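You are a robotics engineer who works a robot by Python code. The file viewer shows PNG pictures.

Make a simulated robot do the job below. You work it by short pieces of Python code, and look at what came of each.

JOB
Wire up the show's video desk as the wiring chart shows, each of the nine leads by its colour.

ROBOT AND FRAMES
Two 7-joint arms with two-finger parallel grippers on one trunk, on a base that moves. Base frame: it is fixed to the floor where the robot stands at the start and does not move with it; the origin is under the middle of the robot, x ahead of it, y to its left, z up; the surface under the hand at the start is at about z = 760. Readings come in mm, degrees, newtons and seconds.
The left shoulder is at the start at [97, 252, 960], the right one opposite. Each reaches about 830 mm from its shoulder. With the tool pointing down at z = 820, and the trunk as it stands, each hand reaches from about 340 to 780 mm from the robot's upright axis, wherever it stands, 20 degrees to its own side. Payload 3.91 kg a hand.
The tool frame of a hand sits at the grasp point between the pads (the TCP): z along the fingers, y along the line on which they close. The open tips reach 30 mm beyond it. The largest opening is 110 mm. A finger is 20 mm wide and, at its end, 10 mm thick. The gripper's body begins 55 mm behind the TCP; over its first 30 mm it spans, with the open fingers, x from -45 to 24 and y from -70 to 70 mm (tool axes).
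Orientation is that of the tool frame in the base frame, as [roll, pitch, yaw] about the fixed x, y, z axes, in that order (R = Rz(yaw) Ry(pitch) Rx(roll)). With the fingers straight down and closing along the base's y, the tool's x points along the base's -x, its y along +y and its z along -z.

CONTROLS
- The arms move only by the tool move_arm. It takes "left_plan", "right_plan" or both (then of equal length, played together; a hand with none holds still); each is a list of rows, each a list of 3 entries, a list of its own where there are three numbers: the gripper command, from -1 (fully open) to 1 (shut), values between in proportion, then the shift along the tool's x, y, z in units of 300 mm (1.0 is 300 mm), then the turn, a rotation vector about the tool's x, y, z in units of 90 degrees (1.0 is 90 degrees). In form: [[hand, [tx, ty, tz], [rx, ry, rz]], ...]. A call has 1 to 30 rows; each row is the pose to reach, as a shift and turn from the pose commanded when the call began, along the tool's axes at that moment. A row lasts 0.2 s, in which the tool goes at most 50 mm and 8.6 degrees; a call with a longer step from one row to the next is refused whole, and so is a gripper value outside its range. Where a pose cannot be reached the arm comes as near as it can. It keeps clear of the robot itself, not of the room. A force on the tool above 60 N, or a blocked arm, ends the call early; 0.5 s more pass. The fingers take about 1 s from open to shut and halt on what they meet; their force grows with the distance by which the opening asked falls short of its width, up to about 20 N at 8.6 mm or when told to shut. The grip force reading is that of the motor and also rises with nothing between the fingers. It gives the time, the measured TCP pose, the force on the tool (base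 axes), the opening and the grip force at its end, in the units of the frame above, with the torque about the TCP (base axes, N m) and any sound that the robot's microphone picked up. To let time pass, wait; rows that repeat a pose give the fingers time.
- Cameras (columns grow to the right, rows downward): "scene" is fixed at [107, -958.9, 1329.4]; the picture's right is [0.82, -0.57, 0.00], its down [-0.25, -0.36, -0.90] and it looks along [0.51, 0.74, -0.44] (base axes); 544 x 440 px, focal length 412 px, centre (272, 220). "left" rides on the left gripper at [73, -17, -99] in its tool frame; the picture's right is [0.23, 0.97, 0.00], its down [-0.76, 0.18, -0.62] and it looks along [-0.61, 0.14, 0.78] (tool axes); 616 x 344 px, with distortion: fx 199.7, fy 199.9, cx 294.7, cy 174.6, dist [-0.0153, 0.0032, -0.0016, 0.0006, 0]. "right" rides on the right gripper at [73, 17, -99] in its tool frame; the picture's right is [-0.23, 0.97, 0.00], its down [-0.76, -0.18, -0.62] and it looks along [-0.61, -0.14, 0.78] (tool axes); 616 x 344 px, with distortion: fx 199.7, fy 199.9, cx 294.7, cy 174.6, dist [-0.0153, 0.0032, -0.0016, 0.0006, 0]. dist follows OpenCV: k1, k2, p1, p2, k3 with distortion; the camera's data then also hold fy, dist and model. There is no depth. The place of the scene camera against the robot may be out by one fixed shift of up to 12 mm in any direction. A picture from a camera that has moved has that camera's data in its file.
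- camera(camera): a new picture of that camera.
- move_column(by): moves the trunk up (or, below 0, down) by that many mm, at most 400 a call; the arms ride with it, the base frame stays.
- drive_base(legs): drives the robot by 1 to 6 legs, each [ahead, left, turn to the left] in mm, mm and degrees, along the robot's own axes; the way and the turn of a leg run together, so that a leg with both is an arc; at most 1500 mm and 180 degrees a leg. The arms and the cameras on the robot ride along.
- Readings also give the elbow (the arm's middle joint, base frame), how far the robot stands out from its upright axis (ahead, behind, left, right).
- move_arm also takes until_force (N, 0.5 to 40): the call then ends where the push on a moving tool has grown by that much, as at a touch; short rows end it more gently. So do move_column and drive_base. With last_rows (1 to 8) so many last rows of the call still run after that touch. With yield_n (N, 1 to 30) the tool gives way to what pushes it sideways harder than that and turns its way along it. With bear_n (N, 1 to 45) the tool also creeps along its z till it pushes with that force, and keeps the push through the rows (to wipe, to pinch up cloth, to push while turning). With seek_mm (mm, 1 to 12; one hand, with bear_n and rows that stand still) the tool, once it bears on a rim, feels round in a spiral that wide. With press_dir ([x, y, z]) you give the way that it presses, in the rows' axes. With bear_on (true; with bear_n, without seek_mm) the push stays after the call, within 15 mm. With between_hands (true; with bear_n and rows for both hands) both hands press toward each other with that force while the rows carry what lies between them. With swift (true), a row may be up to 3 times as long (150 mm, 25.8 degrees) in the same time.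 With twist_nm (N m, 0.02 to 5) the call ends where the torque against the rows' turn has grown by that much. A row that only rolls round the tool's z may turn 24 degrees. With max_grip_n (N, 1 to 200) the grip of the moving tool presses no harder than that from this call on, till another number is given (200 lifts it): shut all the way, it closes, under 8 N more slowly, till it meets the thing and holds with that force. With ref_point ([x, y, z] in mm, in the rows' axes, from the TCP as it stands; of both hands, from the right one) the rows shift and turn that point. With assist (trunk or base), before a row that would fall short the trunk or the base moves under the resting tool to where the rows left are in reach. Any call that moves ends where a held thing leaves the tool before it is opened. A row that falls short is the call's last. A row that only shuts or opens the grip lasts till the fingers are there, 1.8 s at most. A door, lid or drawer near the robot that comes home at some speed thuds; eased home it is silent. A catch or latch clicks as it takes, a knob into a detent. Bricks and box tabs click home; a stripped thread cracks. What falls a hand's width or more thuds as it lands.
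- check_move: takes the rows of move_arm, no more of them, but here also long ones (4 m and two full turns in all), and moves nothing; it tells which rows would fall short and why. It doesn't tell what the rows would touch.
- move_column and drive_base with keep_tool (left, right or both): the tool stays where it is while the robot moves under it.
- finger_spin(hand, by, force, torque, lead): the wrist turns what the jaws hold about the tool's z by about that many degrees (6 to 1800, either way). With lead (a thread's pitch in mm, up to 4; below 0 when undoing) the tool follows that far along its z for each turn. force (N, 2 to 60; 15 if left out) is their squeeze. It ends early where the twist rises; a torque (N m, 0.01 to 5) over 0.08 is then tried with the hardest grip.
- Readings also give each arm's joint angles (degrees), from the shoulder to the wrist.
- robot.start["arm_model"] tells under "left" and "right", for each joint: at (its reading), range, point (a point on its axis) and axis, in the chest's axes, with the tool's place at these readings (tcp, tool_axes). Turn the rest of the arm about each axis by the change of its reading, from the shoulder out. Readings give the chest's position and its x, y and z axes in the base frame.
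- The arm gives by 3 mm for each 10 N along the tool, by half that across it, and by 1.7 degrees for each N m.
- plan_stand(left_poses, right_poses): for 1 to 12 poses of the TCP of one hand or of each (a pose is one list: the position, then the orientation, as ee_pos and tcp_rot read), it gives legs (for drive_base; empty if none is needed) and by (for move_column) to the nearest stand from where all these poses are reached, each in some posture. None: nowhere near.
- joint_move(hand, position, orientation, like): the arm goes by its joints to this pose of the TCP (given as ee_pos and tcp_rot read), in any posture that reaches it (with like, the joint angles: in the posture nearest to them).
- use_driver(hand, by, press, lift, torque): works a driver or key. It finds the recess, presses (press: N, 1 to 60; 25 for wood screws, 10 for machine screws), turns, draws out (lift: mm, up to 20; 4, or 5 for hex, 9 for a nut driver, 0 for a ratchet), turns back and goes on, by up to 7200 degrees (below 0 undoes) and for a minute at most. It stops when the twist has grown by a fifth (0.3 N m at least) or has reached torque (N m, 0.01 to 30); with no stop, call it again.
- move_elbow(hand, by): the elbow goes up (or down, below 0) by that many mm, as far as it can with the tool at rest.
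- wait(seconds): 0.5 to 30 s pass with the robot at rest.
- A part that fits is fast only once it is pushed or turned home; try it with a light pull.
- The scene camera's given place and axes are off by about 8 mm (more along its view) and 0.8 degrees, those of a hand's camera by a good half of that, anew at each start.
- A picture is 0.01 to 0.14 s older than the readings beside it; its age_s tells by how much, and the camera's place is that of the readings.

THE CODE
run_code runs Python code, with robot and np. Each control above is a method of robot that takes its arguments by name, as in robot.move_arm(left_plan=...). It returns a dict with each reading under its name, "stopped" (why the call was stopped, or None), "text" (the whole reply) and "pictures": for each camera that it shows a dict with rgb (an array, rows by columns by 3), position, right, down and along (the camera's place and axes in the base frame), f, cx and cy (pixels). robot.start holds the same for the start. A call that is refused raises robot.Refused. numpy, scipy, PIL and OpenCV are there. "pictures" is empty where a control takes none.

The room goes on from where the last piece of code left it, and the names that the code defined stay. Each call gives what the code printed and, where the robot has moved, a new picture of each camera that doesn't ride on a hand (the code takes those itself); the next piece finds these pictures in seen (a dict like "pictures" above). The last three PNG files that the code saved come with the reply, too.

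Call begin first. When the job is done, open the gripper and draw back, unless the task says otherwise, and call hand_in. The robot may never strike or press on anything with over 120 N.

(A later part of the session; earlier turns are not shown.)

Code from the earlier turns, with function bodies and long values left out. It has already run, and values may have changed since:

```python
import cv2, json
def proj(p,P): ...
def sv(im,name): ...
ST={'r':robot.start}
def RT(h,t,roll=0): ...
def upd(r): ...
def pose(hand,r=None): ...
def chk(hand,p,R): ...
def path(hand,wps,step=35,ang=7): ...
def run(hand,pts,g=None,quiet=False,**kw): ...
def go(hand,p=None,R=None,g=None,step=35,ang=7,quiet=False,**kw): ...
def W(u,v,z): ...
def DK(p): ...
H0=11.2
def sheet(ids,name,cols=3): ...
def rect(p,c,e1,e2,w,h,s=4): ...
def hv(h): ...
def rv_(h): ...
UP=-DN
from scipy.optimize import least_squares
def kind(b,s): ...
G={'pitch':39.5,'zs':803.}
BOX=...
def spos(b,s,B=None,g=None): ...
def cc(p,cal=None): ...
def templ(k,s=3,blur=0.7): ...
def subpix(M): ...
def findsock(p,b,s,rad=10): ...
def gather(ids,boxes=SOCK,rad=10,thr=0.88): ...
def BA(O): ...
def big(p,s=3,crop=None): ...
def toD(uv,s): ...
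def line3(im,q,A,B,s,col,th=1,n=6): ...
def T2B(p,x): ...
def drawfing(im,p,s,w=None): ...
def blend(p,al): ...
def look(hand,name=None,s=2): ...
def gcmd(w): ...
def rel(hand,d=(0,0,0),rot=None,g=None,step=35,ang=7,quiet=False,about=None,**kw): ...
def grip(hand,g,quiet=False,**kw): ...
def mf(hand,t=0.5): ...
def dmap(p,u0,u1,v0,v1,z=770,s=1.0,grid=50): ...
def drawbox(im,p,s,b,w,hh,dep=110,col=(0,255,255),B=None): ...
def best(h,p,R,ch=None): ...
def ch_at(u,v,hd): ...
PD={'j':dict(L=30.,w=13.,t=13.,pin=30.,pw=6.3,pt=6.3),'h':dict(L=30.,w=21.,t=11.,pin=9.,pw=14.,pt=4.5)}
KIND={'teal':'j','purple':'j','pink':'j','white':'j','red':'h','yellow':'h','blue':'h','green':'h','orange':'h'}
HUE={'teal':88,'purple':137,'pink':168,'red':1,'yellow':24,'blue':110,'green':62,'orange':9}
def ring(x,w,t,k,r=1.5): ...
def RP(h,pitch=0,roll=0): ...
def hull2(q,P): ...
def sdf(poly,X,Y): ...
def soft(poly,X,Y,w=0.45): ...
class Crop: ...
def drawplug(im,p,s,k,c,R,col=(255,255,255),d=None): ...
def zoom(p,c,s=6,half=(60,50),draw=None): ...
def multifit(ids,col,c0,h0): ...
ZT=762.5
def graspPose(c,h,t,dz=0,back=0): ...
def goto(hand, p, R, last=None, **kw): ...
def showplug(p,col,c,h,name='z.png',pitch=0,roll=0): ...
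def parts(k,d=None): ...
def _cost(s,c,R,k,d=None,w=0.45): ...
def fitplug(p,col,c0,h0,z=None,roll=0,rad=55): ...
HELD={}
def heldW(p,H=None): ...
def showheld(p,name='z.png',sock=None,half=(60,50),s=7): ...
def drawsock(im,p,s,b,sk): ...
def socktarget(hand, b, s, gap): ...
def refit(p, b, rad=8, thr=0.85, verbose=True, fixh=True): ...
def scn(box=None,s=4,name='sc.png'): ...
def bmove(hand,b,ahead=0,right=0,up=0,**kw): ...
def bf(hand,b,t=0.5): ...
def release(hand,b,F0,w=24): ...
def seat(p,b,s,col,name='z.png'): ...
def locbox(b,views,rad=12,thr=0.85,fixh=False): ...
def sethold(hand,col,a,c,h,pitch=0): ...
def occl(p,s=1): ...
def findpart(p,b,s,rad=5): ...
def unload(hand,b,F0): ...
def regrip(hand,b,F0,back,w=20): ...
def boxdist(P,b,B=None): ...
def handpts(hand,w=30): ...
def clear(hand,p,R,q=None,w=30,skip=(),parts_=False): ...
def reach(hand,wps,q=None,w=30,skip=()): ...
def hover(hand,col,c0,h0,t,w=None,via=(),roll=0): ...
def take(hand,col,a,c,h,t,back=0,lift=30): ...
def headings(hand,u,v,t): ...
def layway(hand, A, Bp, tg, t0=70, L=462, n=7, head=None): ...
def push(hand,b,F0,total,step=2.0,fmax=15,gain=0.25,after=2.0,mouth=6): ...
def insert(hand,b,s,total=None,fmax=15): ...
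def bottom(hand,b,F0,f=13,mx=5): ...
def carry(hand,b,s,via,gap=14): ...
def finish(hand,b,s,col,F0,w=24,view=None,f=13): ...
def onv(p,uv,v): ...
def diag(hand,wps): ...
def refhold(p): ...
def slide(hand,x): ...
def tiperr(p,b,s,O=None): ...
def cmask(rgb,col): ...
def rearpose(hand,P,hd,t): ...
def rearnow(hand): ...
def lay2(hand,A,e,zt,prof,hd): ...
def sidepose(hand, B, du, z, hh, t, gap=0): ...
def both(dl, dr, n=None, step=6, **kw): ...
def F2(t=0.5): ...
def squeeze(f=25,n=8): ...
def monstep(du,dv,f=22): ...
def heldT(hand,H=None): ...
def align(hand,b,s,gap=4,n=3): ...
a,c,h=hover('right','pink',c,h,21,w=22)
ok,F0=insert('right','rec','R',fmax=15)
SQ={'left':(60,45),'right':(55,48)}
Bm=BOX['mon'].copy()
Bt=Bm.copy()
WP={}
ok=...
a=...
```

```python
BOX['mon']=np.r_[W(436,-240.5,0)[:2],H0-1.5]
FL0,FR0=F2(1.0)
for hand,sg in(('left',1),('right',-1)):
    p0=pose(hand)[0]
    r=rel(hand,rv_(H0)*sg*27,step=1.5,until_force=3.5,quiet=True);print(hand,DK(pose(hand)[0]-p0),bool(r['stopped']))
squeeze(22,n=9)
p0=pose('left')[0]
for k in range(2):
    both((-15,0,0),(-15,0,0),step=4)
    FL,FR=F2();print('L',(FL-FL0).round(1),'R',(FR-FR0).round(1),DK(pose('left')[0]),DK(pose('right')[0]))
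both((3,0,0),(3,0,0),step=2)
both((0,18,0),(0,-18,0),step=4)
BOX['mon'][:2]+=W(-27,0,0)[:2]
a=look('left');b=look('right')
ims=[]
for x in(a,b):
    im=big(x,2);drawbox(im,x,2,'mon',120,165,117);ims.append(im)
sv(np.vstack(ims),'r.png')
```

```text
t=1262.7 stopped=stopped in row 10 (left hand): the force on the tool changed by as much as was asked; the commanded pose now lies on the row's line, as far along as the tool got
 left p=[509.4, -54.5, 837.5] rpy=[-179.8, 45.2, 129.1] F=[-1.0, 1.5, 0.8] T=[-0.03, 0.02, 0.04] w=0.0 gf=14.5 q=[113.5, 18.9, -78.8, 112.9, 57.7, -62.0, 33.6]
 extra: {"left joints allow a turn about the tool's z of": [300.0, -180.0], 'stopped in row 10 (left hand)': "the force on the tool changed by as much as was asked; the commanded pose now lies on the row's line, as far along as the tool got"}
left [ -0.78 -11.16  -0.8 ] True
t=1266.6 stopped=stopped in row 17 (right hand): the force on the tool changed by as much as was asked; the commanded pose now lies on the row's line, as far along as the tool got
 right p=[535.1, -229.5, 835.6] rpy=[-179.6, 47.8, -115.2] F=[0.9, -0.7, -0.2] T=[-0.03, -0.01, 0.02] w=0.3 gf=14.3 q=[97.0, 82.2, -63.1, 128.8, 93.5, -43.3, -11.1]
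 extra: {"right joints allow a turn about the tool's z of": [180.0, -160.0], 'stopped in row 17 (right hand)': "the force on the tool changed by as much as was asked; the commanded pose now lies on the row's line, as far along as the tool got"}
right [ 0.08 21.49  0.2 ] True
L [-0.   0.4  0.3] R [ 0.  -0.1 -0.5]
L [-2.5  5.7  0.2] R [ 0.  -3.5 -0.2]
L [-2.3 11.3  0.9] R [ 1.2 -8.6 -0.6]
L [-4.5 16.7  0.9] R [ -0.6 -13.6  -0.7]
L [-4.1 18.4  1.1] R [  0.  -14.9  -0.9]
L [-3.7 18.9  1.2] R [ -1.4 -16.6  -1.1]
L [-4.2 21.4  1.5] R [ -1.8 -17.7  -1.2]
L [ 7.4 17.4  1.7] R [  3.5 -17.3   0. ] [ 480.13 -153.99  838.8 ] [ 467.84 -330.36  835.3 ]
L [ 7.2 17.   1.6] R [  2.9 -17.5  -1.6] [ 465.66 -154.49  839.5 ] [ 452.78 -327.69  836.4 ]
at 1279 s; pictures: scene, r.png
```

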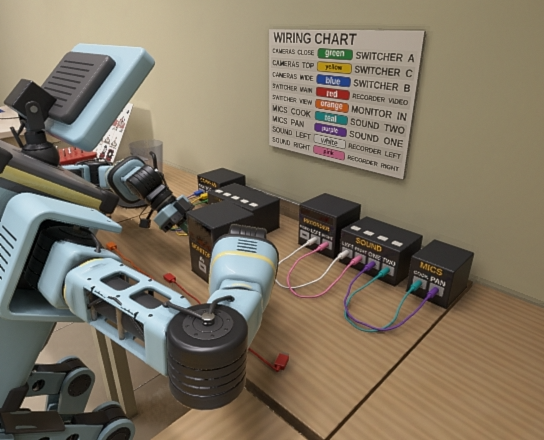

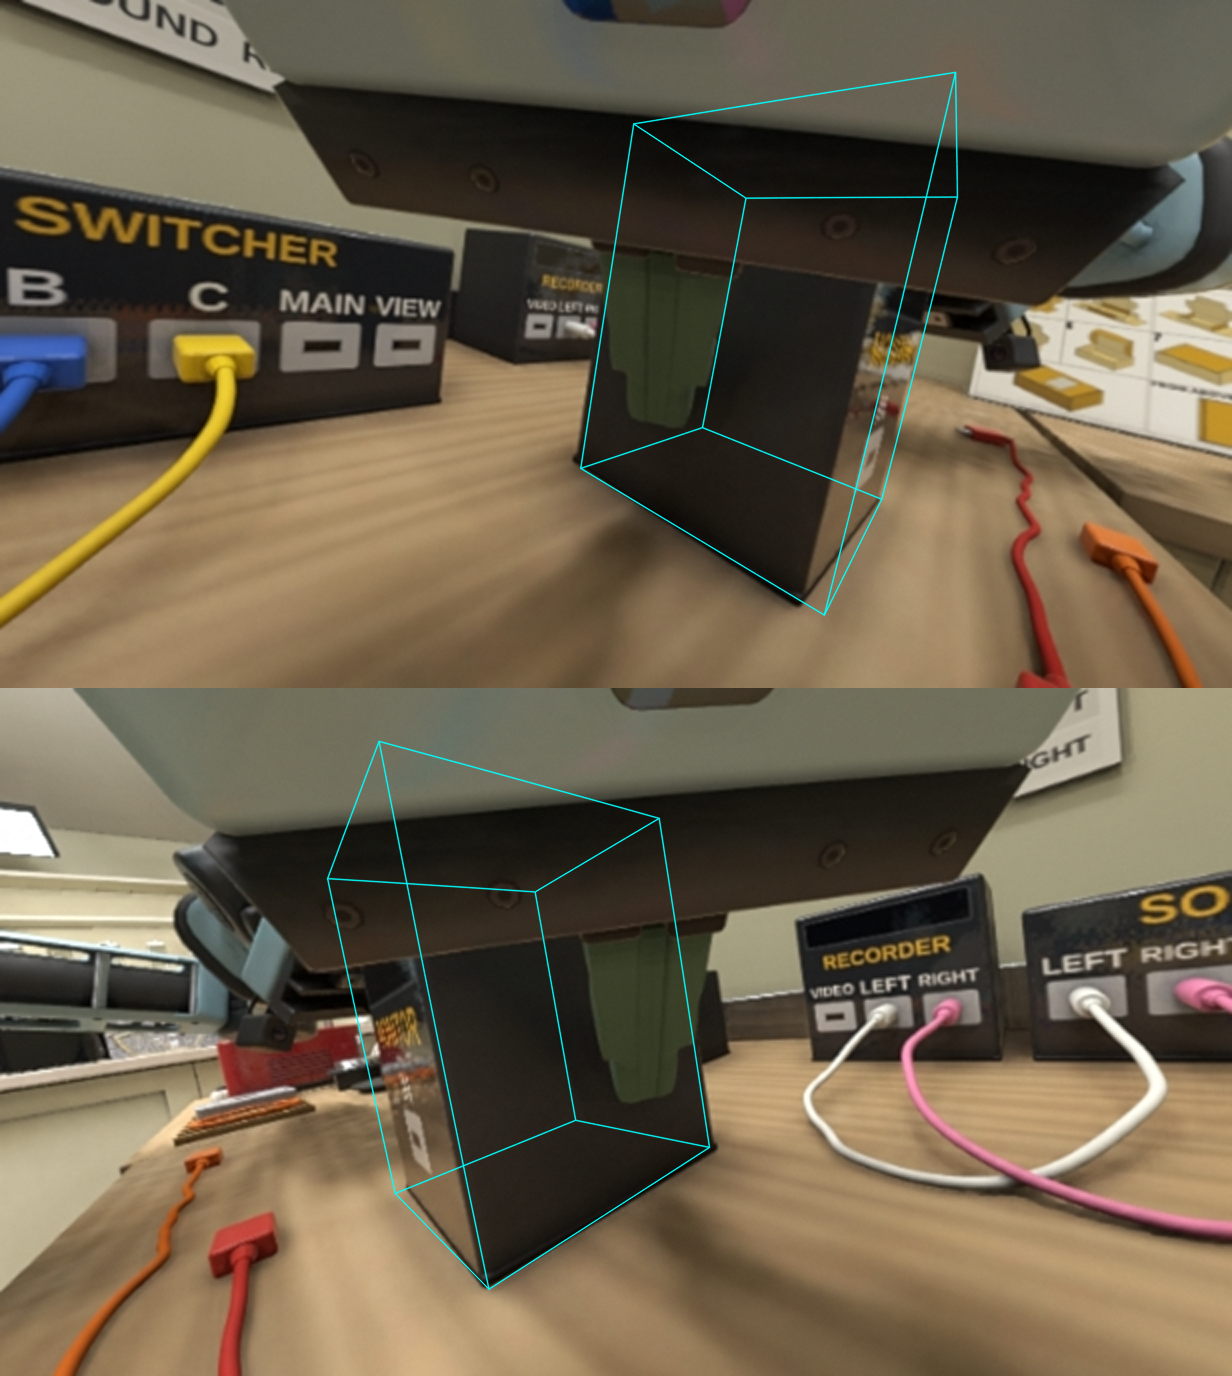

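```python
def fitcorners(bx,obs,w,dep=None,s=2):
    # obs: (picture, side -1 left/+1 right, 0 front/1 back, x, y on the enlarged picture)
    def f(x):
        d=dep or x[3];out=[]
        for p,i,j,X,Y in obs:
            P=np.r_[x[:2],ZT+1]+rv_(x[2])*i*w/2+hv(x[2])*j*d
            out+=list(toD(proj(cc(p),P),s)-[X,Y])
        return np.r_[out,(x[3]-117)*0.05]
    r=least_squares(f,np.r_[BOX[bx],117]);print(DK(np.r_[r.x[:2],0]),r.x[2]-H0,'depth',r.x[3],'res',r.fun.round(0));return r.x
x=fitcorners('mon',[(a,-1,0,800,604),(a,-1,1,573,460),(a,1,0,880,499),(b,1,0,489,598),(b,1,1,717,460),(b,-1,0,405,500)],120)
BOX['mon']=x[:3]
both((0,40,80),(0,-40,80),step=20)
Wp=[(W(430,60,1000),RT(H0-40,25)),(W(410,220,1000),RT(H0-20,25))]
if reach('left',Wp,w=0): run('left',path('left',Wp),quiet=True)
a,c,h=hover('right','red',W(345,-568,0),H0+25,18,w=28,via=[(W(400,-520,910),RT(H0+40,22))])
```

```text
[ 412.48 -238.58    0.  ] -4.260182454579092 depth 118.5520765413629 res [ 3. -1.  3. -2.  0. -1. -2. -4. -0. -3.  2. -3.  0.]
reach err 0.0 margin 11.3 clear (68.5, 'mon', 'hand[-10 -10  27]') [460. -86. 925.] q [140.  71. -64. 133. 103. -97.  45.]
reach err 0.0 margin 16.2 clear (60.0, 'mon', 'hand[-10  24  27]') [ 445. -397.  915.] q [ 96. 116. -72. 127.  99. -56. -15.]
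fit [ 342.56 -571.82  767.75] h 34.3 sc 0.87
reach err 0.0 margin 17.5 clear (225.3, 'mon', 'hand[-45  54 -57]') [ 340. -573.  825.] q [ 98. 116. -74. 126.  98. -57. -14.]
fit [ 339.81 -572.1   767.75] h 33.5 sc 0.82
at 1287 s; pictures: scene, z.png
```

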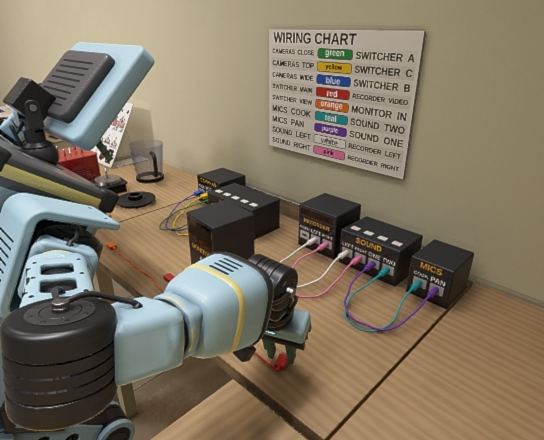

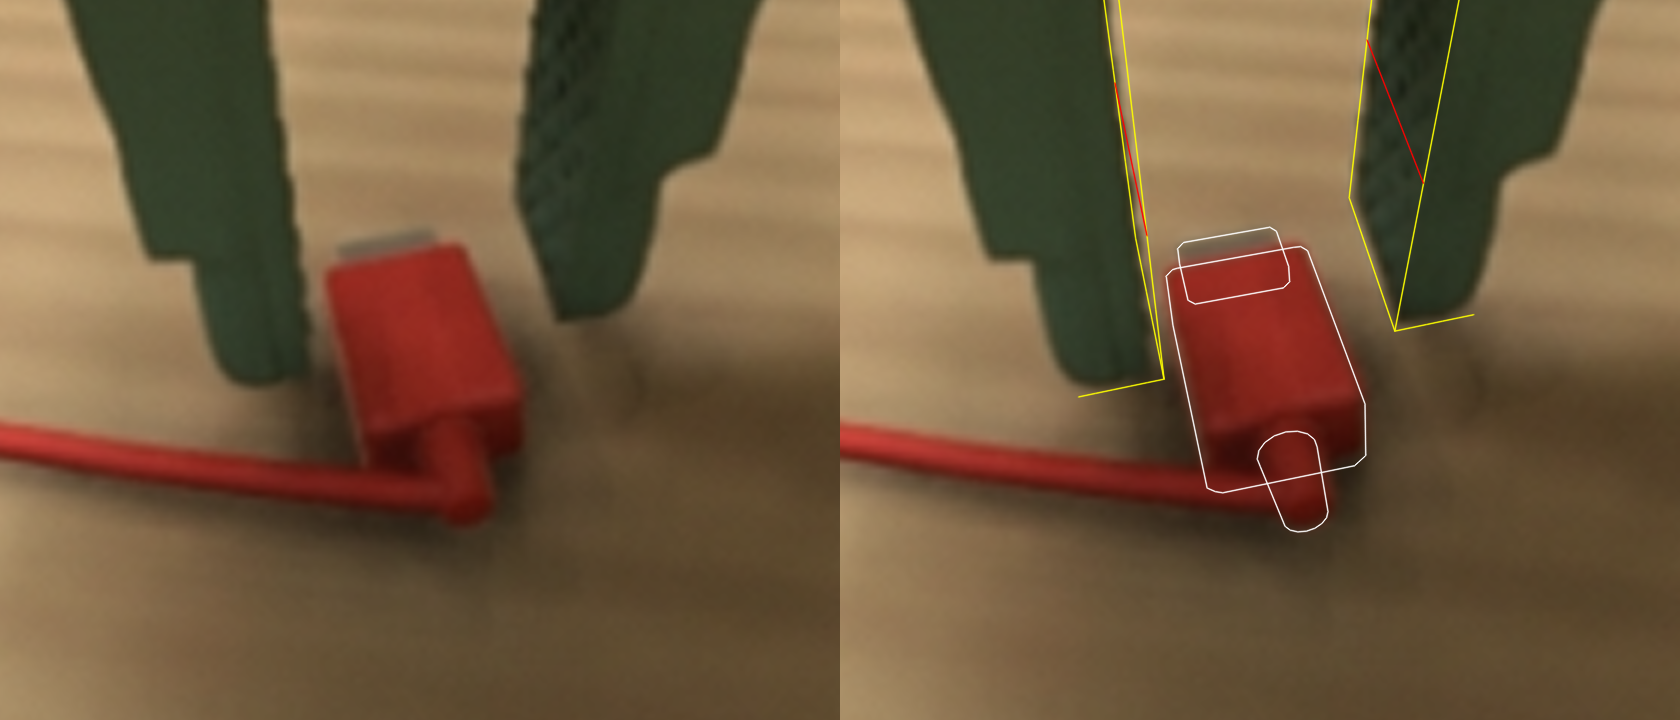

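```python
def carry(hand,b,s,via,gap=14,pre=(25,15)):
    tg=socktarget(hand,b,s,gap);pr=socktarget(hand,b,s,gap+pre[0]);pr=(pr[0]+UP*pre[1],pr[1])
    Wp=list(via)+[pr,tg]
    if not reach(hand,Wp+[socktarget(hand,b,s,-PD[KIND[HELD[hand]['col']]]['pin']+2)],w=ST['r'][hand+'_width']+4): print('NOT GOING');return None
    r=run(hand,path(hand,Wp,step=15,ang=4),quiet=True)
    a=look(hand,'r.png');print(tiperr(a,b,s)[:3],'width',ST['r'][hand+'_width']);showheld(a,sock=(b,s));return a
a=take('right','red',a,c+hv(h)*0.7,h,18,back=1.5,lift=25);x=refhold(a);sv(showheld(a,None),'z0.png')
Wd=[(W(385,-660,850),RT(H0+5,18)),(W(415,-780,860),RT(H0-25,18)),(W(425,-865,870),RT(H0-35,20))]
Wb=[(W(490,-760,1000),RT(H0-20,30)),(W(560,-560,1050),RT(H0,30)),(W(640,-400,980),RT(H0+5,22)),(W(672,-320,905),RT(H0+3,18))]
if 17<ST['r']['right_width']<21 and reach('right',Wd+Wb,w=19):
    r=run('right',path('right',Wd,step=14,ang=3),quiet=True);scn((150,220,450,440),4,'sc0.png')
    a=carry('right','rec','V',Wb,gap=12,pre=(0,30))
```

```text
touch True dz -0.5
in tool [ 0.34 -0.75 25.43] dh 0.8 ahead 7.5
width 19.3
width 19.2
slide in hand -1.8
reach err 0.0 margin 12.7 clear (30.6, 'rec', 'hand[-10 -19  27]') [ 672. -320.  905.] q [131.  38. -80.  79.  80. -89.  37.]
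reach err 0.0 margin 12.8 clear (5.2, 'rec', 'hand[-45 -54 -57]') [ 696. -305.  825.] q [124.  34. -84.  74.  76. -80.  39.]
(array([ 9.21, -0.34,  2.5 ]), array([ 0.21, -0.17, -0.2 ]), 'part 0.97 0.30') width 19.2
at 1310 s; pictures: scene, sc0.png, r.png, z.png
```

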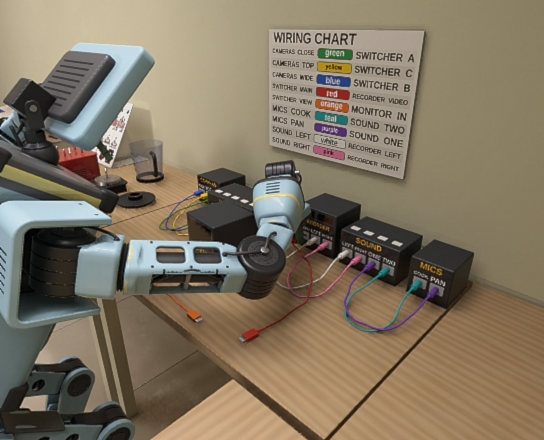

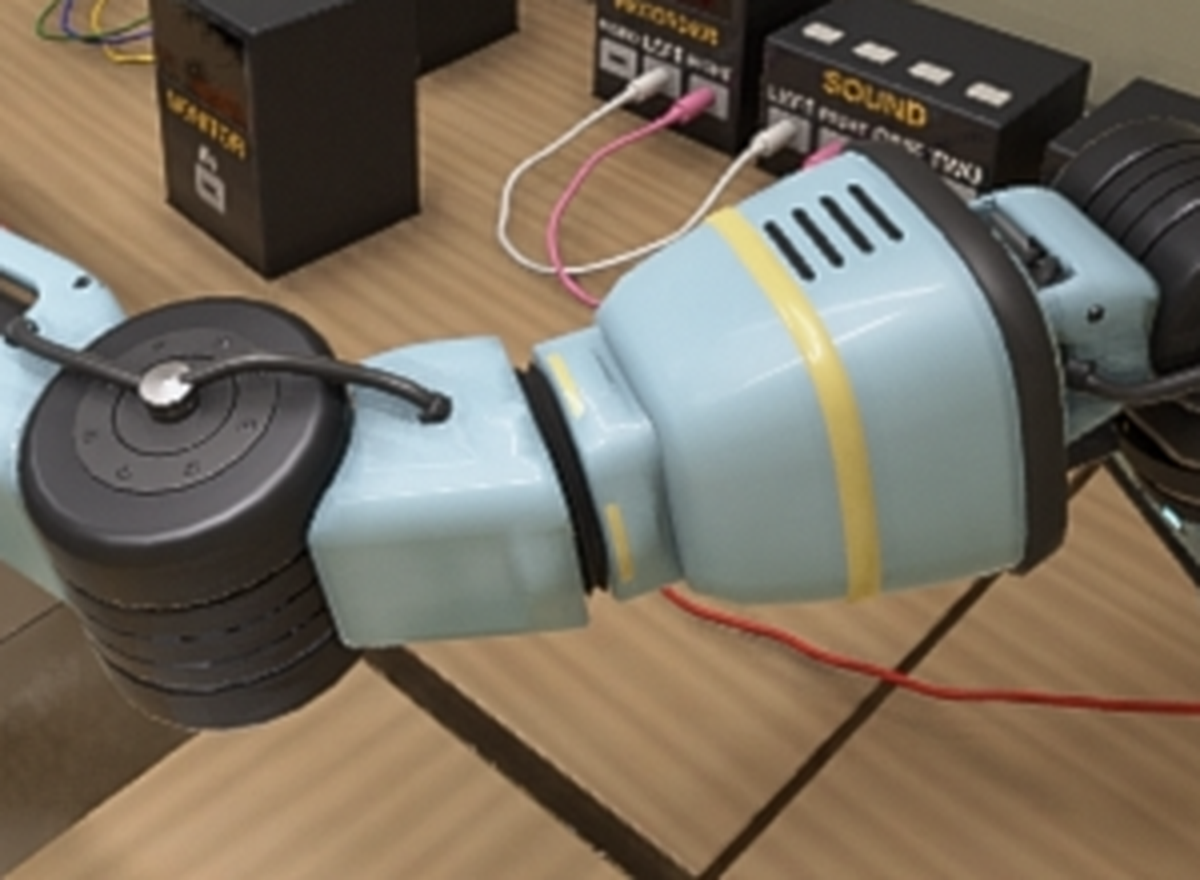

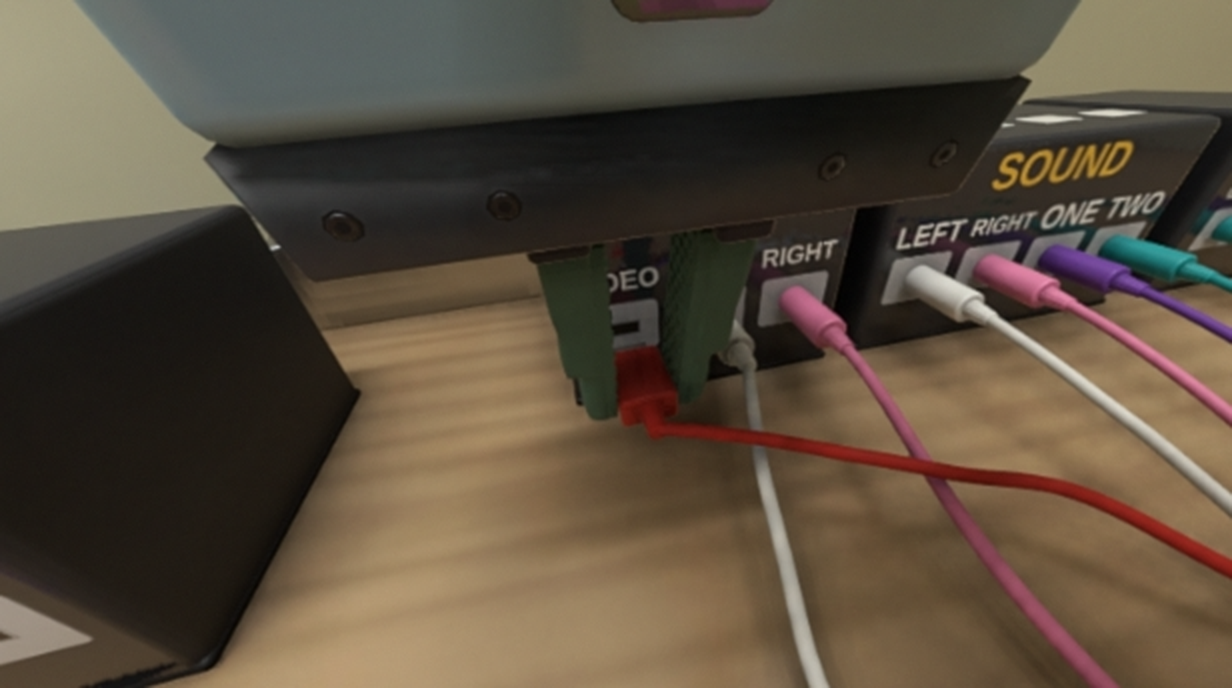

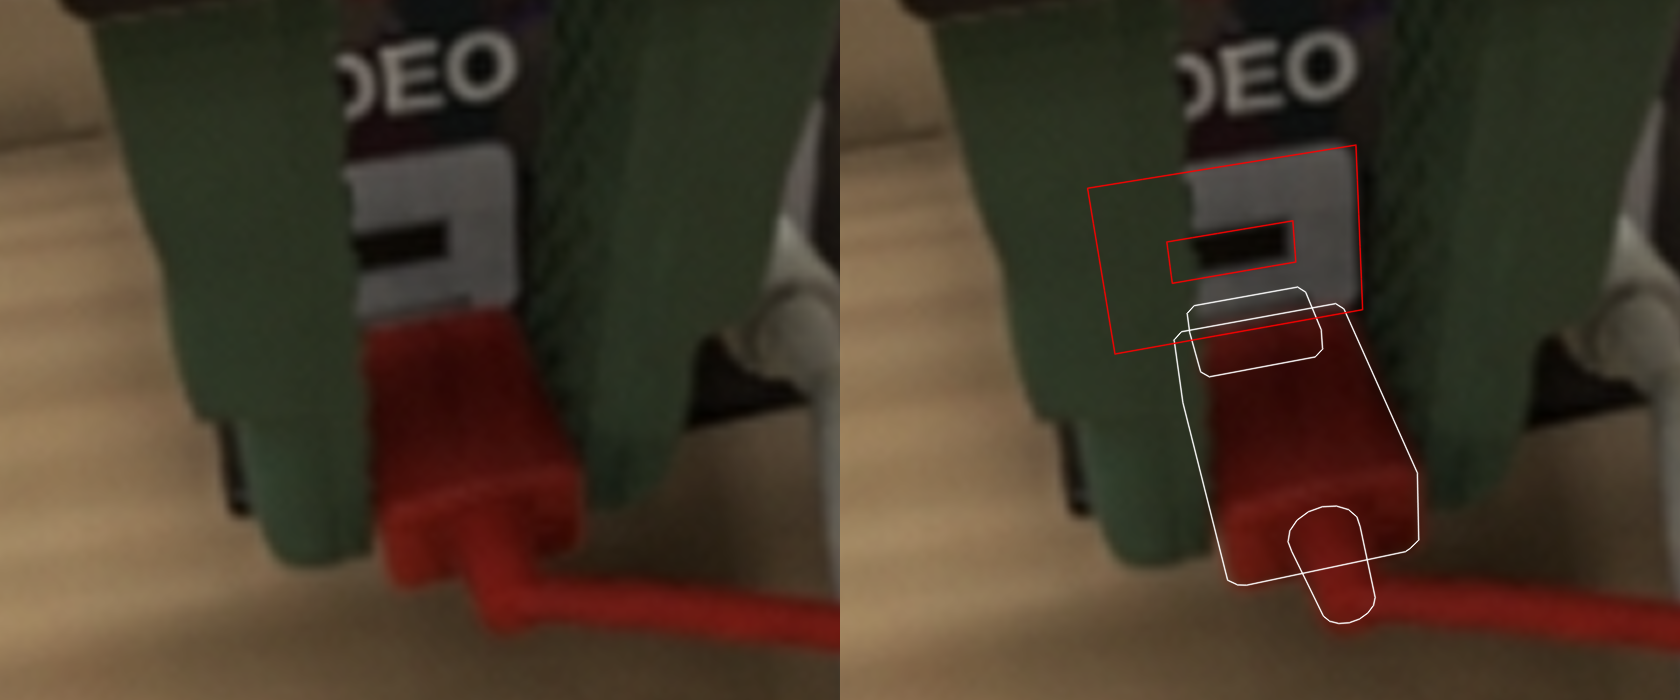

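```python
slide('right',-0.7)
ok,F0=insert('right','rec','V',fmax=17)
if ok:
    a=finish('right','rec','V','red',F0,w=27,view=(spos('rec','V')-hv(H0)*60+UP*125+rv_(H0)*45,RT(H0+18,12)))
    Wp=[(W(540,-470,980),RT(H0+45,12)),(W(410,-540,950),RT(H0+90,3))]
    if reach('right',Wp,w=100):
        r=run('right',path('right',Wp),g=-1,quiet=True)
        b=look('right');sv(dmap(b,270,720,-680,-200,z=768,s=2.2),'m1.png')
```

```text
err [ 9.89 -0.22  2.45] ang [ 0.21 -0.17 -0.24] plates part 0.97 0.31
err [ 4.54  0.18 -0.27] ang [ 0.19 -0.19 -0.23] plates part 0.99 0.21
t=1313.6 stopped=stopped in row 5 (right hand): the force on the tool changed by as much as was asked; the commanded pose now lies on the row's line, as far along as the tool got
 right p=[735.8, -166.6, 825.6] rpy=[-179.8, 17.8, -168.0] F=[-0.2, 0.5, -0.2] T=[0.0, -0.01, 0.0] w=19.2 gf=20.1 q=[110.4, 31.1, -58.4, 76.1, 59.3, -94.0, 35.2]
 extra: {"right joints allow a turn about the tool's z of": [190.0, -210.0], 'stopped in row 5 (right hand)': "the force on the tool changed by as much as was asked; the commanded pose now lies on the row's line, as far along as the tool got"}
at mouth (array([ 0.3 , -1.25, -0.46]), array([ 0.19, -0.15, -0.26]), 'part 0.99 0.15')
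1/0.4:(-0.6 -0.4 2.0)  2/0.8:(-3.8 -0.7 1.8)  4/2.6:(-4.9 -1.3 -0.1)  5/2.9:(-6.4 -1.1 0.9)  6/4.0:(-7.3 0.3 1.5)  7/3.8:(-9.6 -0.4 -0.1)  8/3.8:(-9.3 0.0 0.3)  10/4.9:(-11.6 0.4 -0.0)  11/7.9:(-9.1 -0.3 -0.4)  12/8.4:(-9.0 0.2 -0.5)['snap']  13/9.1:(-12.1 0.8 0.9)  14/9.4:(-13.0 0.3 -0.6)
width 19.2 snap 11.799999999999999
tip (array([-9.03,  1.55, -0.77]), array([ 0.44, -0.96, -0.17]), 0)
bottom ['-13.1']
before opening [-2.38 -1.36 -1.36]
reach err 0.0 margin 12.9 clear (28.5, 'rec', 'hand[-10 -60  27]') [ 664. -338.  916.] q [ 125.   37.  -64.   74.   78. -102.   15.]
reach err 0.0 margin 1.6 clear (44.8, 'rec', 'hand[-10 -60  27]') [ 647. -363.  932.] q [ 139.   85.  -76.  108.  103. -113.  -63.]
at 1337 s; pictures: scene, r.png, z.png, m1.png
```

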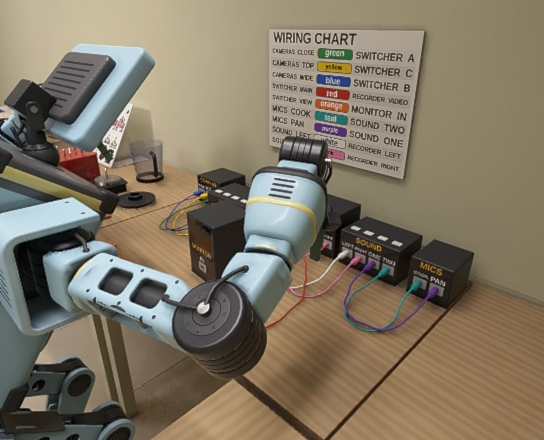

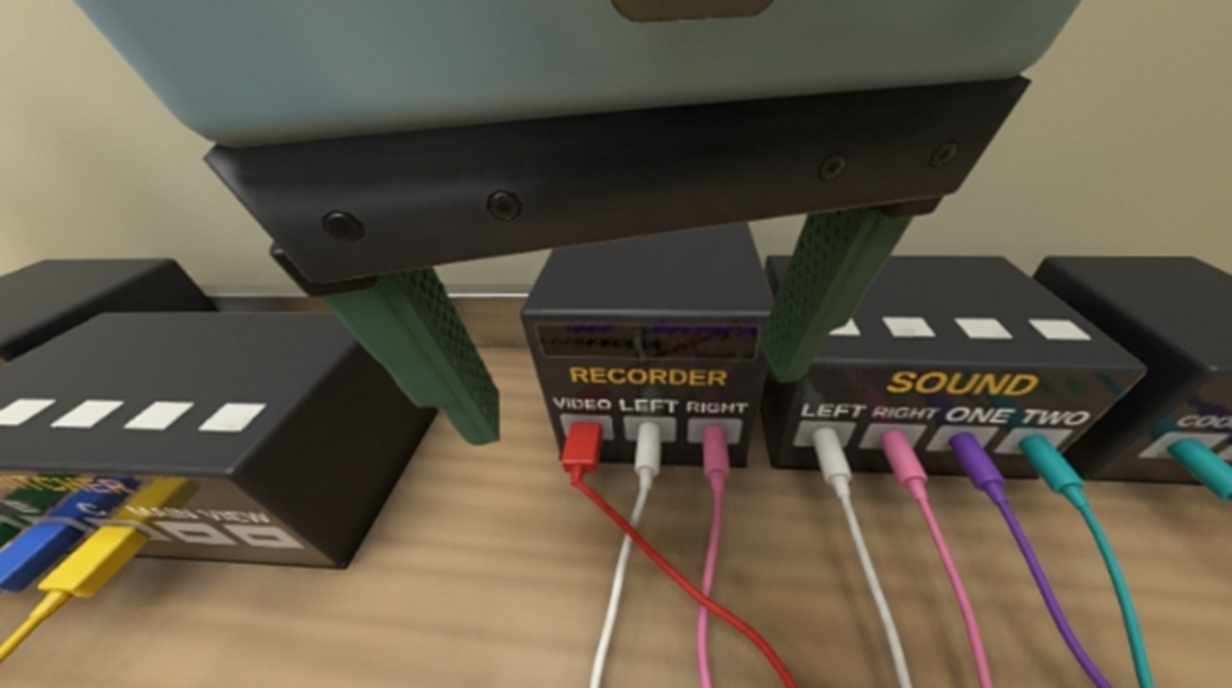

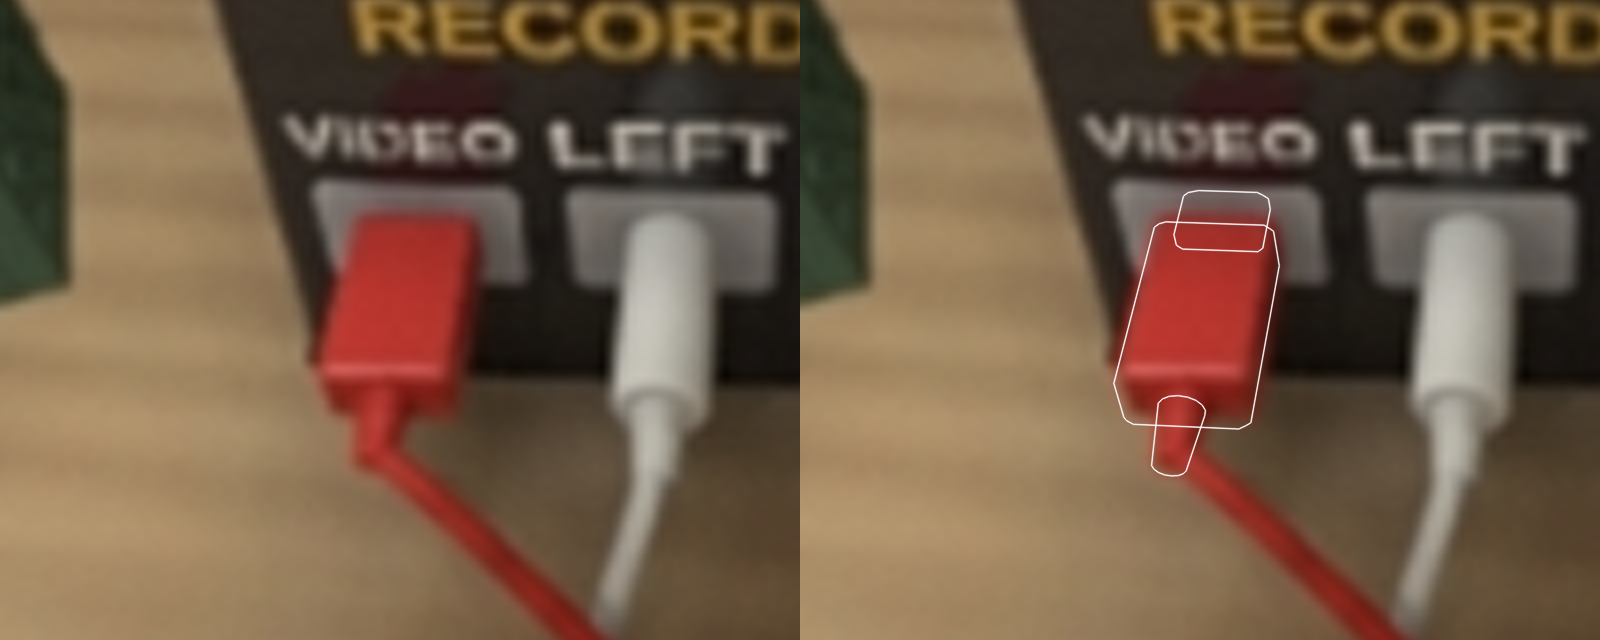

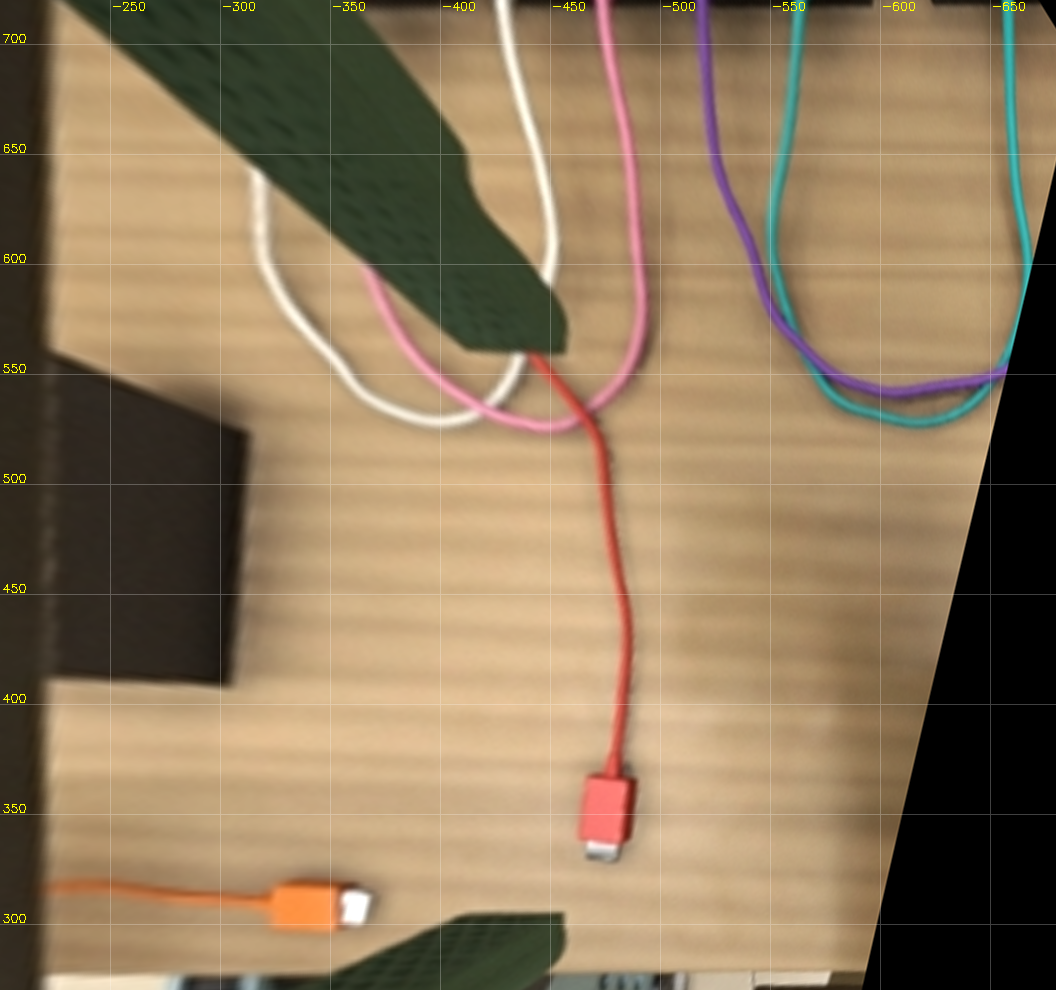

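```python
cR,hR,sc=fitplug(b,'red',W(352,-477,0),H0+173);print(DK(cR),hR-H0,sc)
for hh in(160,166,173):
    for t in(16,18):
        p,R=graspPose(cR,H0+hh,t,dz=45)
        print(hh,t,end=' ');reach('right',[(W(380,-500,900),RT(H0+135,t)),(p,R),graspPose(cR,H0+hh,t)],w=30)
for t in(14,16,18,20):
    c_=spos('sw','M')-hv(BOX['sw'][2])*(15+9.3+12)
    p,R=graspPose(c_,BOX['sw'][2],t);p[2]+=G['zs']-768
    q,e,mg=best('right',p,R);print('MAIN',t,round(e),round(mg),q.round(),clear('right',p,R,q,24,skip=('sw',)),chk('right',p,R)['text'][:60])
```

```text
[ 356.06 -477.61  767.75] 173.9292873542861 -0.4314271823553169
160 16 reach err 0.0 margin 0.4 clear (130.2, 'mon', 'hand[-45 -56 -85]') [ 361. -479.  837.] q [ 112.   87.  -77.  121.  102.  -99. -125.]
160 18 reach err 0.0 margin 0.4 clear (130.2, 'mon', 'hand[-45 -56 -85]') [ 362. -480.  822.] q [ 113.   86.  -78.  119.  103. -100. -126.]
166 16 reach err 0.0 margin 0.4 clear (130.4, 'mon', 'hand[ -27  -56 -105]') [ 361. -479.  807.] q [ 113.   86.  -78.  121.  101. -100. -130.]
166 18 reach err 0.0 margin 0.4 clear (130.4, 'mon', 'hand[-27 -56 -85]') [ 362. -479.  837.] q [ 114.   85.  -79.  119.  102. -101. -130.]
173 16 reach err 0.0 margin 0.4 clear (128.2, 'mon', 'hand[ -10  -56 -130]') [ 361. -478.  792.] q [ 114.   85.  -79.  121.  100. -101. -136.]
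173 18 reach err 0.0 margin 0.4 clear (128.2, 'mon', 'hand[ -10  -56 -105]') [ 362. -478.  822.] q [ 115.   84.  -80.  120.  101. -102. -136.]
MAIN 14 0 30 [131.  17. -92.  86.  81. -85.  68.] (12.8, 'mon', 'arm') every row is in reach
MAIN 16 0 31 [130.  18. -91.  88.  79. -84.  70.] (11.3, 'mon', 'arm') every row is in reach
MAIN 18 0 31 [130.  18. -91.  90.  76. -84.  71.] (9.7, 'mon', 'arm') every row is in reach
MAIN 20 0 32 [130.  19. -91.  91.  74. -83.  73.] (7.8, 'mon', 'arm') every row is in reach
at 1337 s; pictures: scene
```

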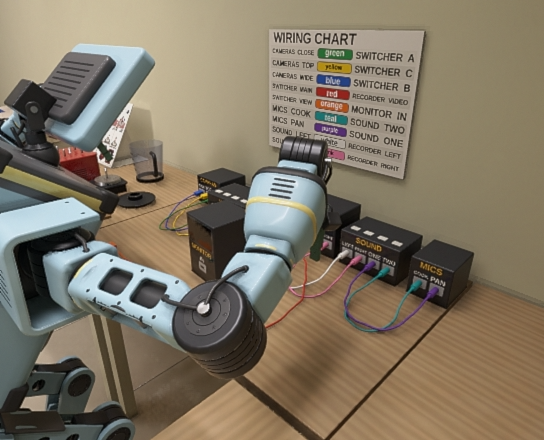

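```python
SMIN={'teal':.35,'purple':.25,'pink':.25,'red':.42,'yellow':.63,'blue':.3,'green':.33,'orange':.65}
TOL={'teal':22,'purple':22,'pink':16,'red':6,'yellow':6,'blue':22,'green':20,'orange':5}
HUE['red']=0
def cmask(rgb,col):
    hsv=cv2.cvtColor(rgb.astype(np.float32)/255,cv2.COLOR_RGB2HSV);H=hsv[...,0]/2;S_=hsv[...,1];V=hsv[...,2]
    sg=lambda x:1/(1+np.exp(-np.clip(x,-30,30)))
    if col=='white': return sg((0.24-S_)/0.03)*sg((V-0.35)/0.04)
    dh=np.abs((H-HUE[col]+90)%180-90)
    m=sg((TOL[col]-dh)/(1.0 if col=='red' else 1.5))*sg((S_-SMIN[col])/0.03)*sg((V-0.12)/0.02)
    if col=='green':
        f=rgb.astype(np.float32);m=m*sg((f[...,1]-f[...,0]-17)/2.5)
    return m
cR,hR,sc=fitplug(b,'red',W(352,-477,0),H0+173);print(DK(cR),hR-H0,sc)
a,c,h=hover('right','red',cR,H0+173,16,w=29,via=[(W(380,-500,900),RT(H0+135,16))])
```

```text
[ 353.28 -476.07  767.75] 171.64179364633435 0.7136537253672741
reach err 0.0 margin 0.4 clear (127.0, 'mon', 'hand[  6 -56 -85]') [ 359. -477.  842.] q [ 114.   85.  -79.  122.  100. -101. -135.]
fit [ 353.05 -476.02  767.75] h 184.1 sc 0.83
reach err 0.0 margin 8.0 clear (126.5, 'mon', 'hand[  6 -56 -85]') [ 359. -476.  825.] q [ 104.   85.  -69.  122.   99. -102. -135.]
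fit [ 354.52 -476.72  767.75] h 183.5 sc 0.83
at 1342 s; pictures: scene, z.png
```

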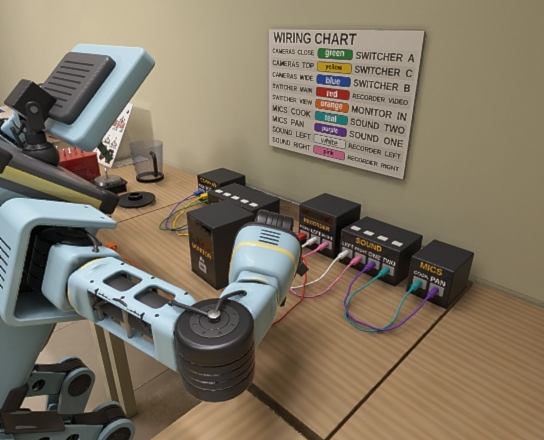

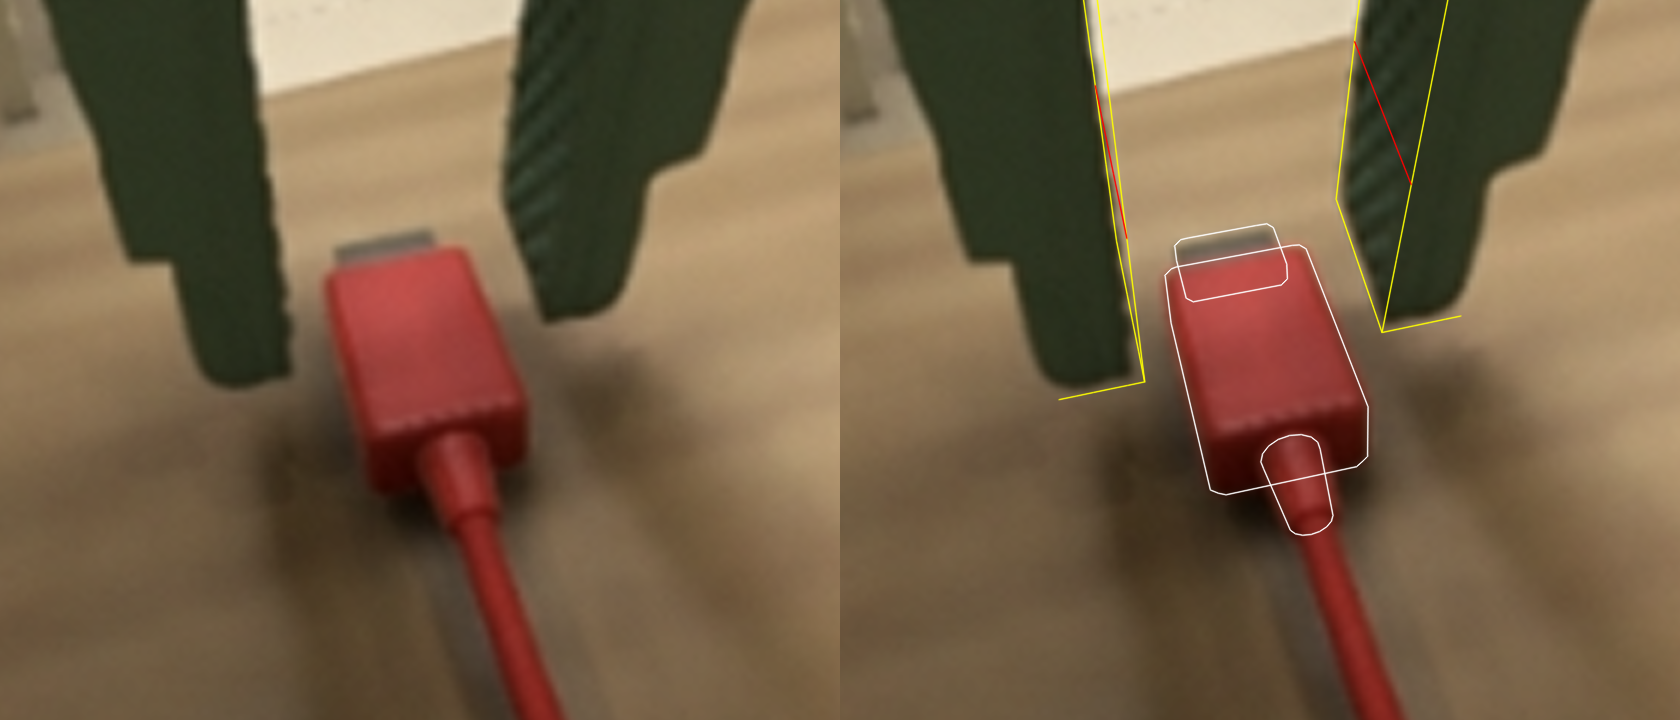

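```python
a=take('right','red',a,c,h,16,back=0.5,lift=25);x=refhold(a);slide('right',x*0.6);sv(showheld(a,None),'z0.png')
Wp=[(W(420,-480,890),RT(H0+140,16)),(W(510,-440,980),RT(H0+100,18)),(W(600,-340,1020),RT(H0+65,18)),(W(620,-200,1010),RT(H0+35,18)),(W(600,-108,960),RT(H0+8,16))]
if 17<ST['r']['right_width']<21 and reach('right',Wp,w=19):
    r=run('right',path('right',Wp,step=14,ang=4))
    print(DK(np.array(r['right_elbow'])))
    r=go('left',W(420,120,1000),RT(H0-55,25),g=-1,quiet=True);b=look('left','l.png')
    q=np.array(ST['r']['right_joint angles']);print(clear('right',*pose('right'),q,19))
```

```text
touch True dz -0.2
in tool [-0.35 -0.2  25.41] dh 0.3 ahead 7.3
width 19.2
width 19.1
slide in hand -0.2
reach err 0.0 margin 3.5 clear (77.7, 'sw', 'hand[-10 -19  27]') [ 600. -108.  960.] q [144.  17. -88.  82.  92. -91.  57.]
t=1358.0 stopped=None
 right p=[610.0, 10.7, 959.6] rpy=[-179.8, 15.9, -160.9] F=[0.0, 0.4, -0.7] T=[0.01, -0.02, -0.02] w=18.9 gf=20.5 q=[135.5, 15.3, -74.8, 81.8, 82.1, -100.4, 57.4]
 extra: {"right joints allow a turn about the tool's z of": [120.0, -230.0]}
[ 411.8  -374.52 1043.2 ]
(67.9, 'mon', 'arm')
at 1360 s; pictures: scene, z.png, z0.png, l.png
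```

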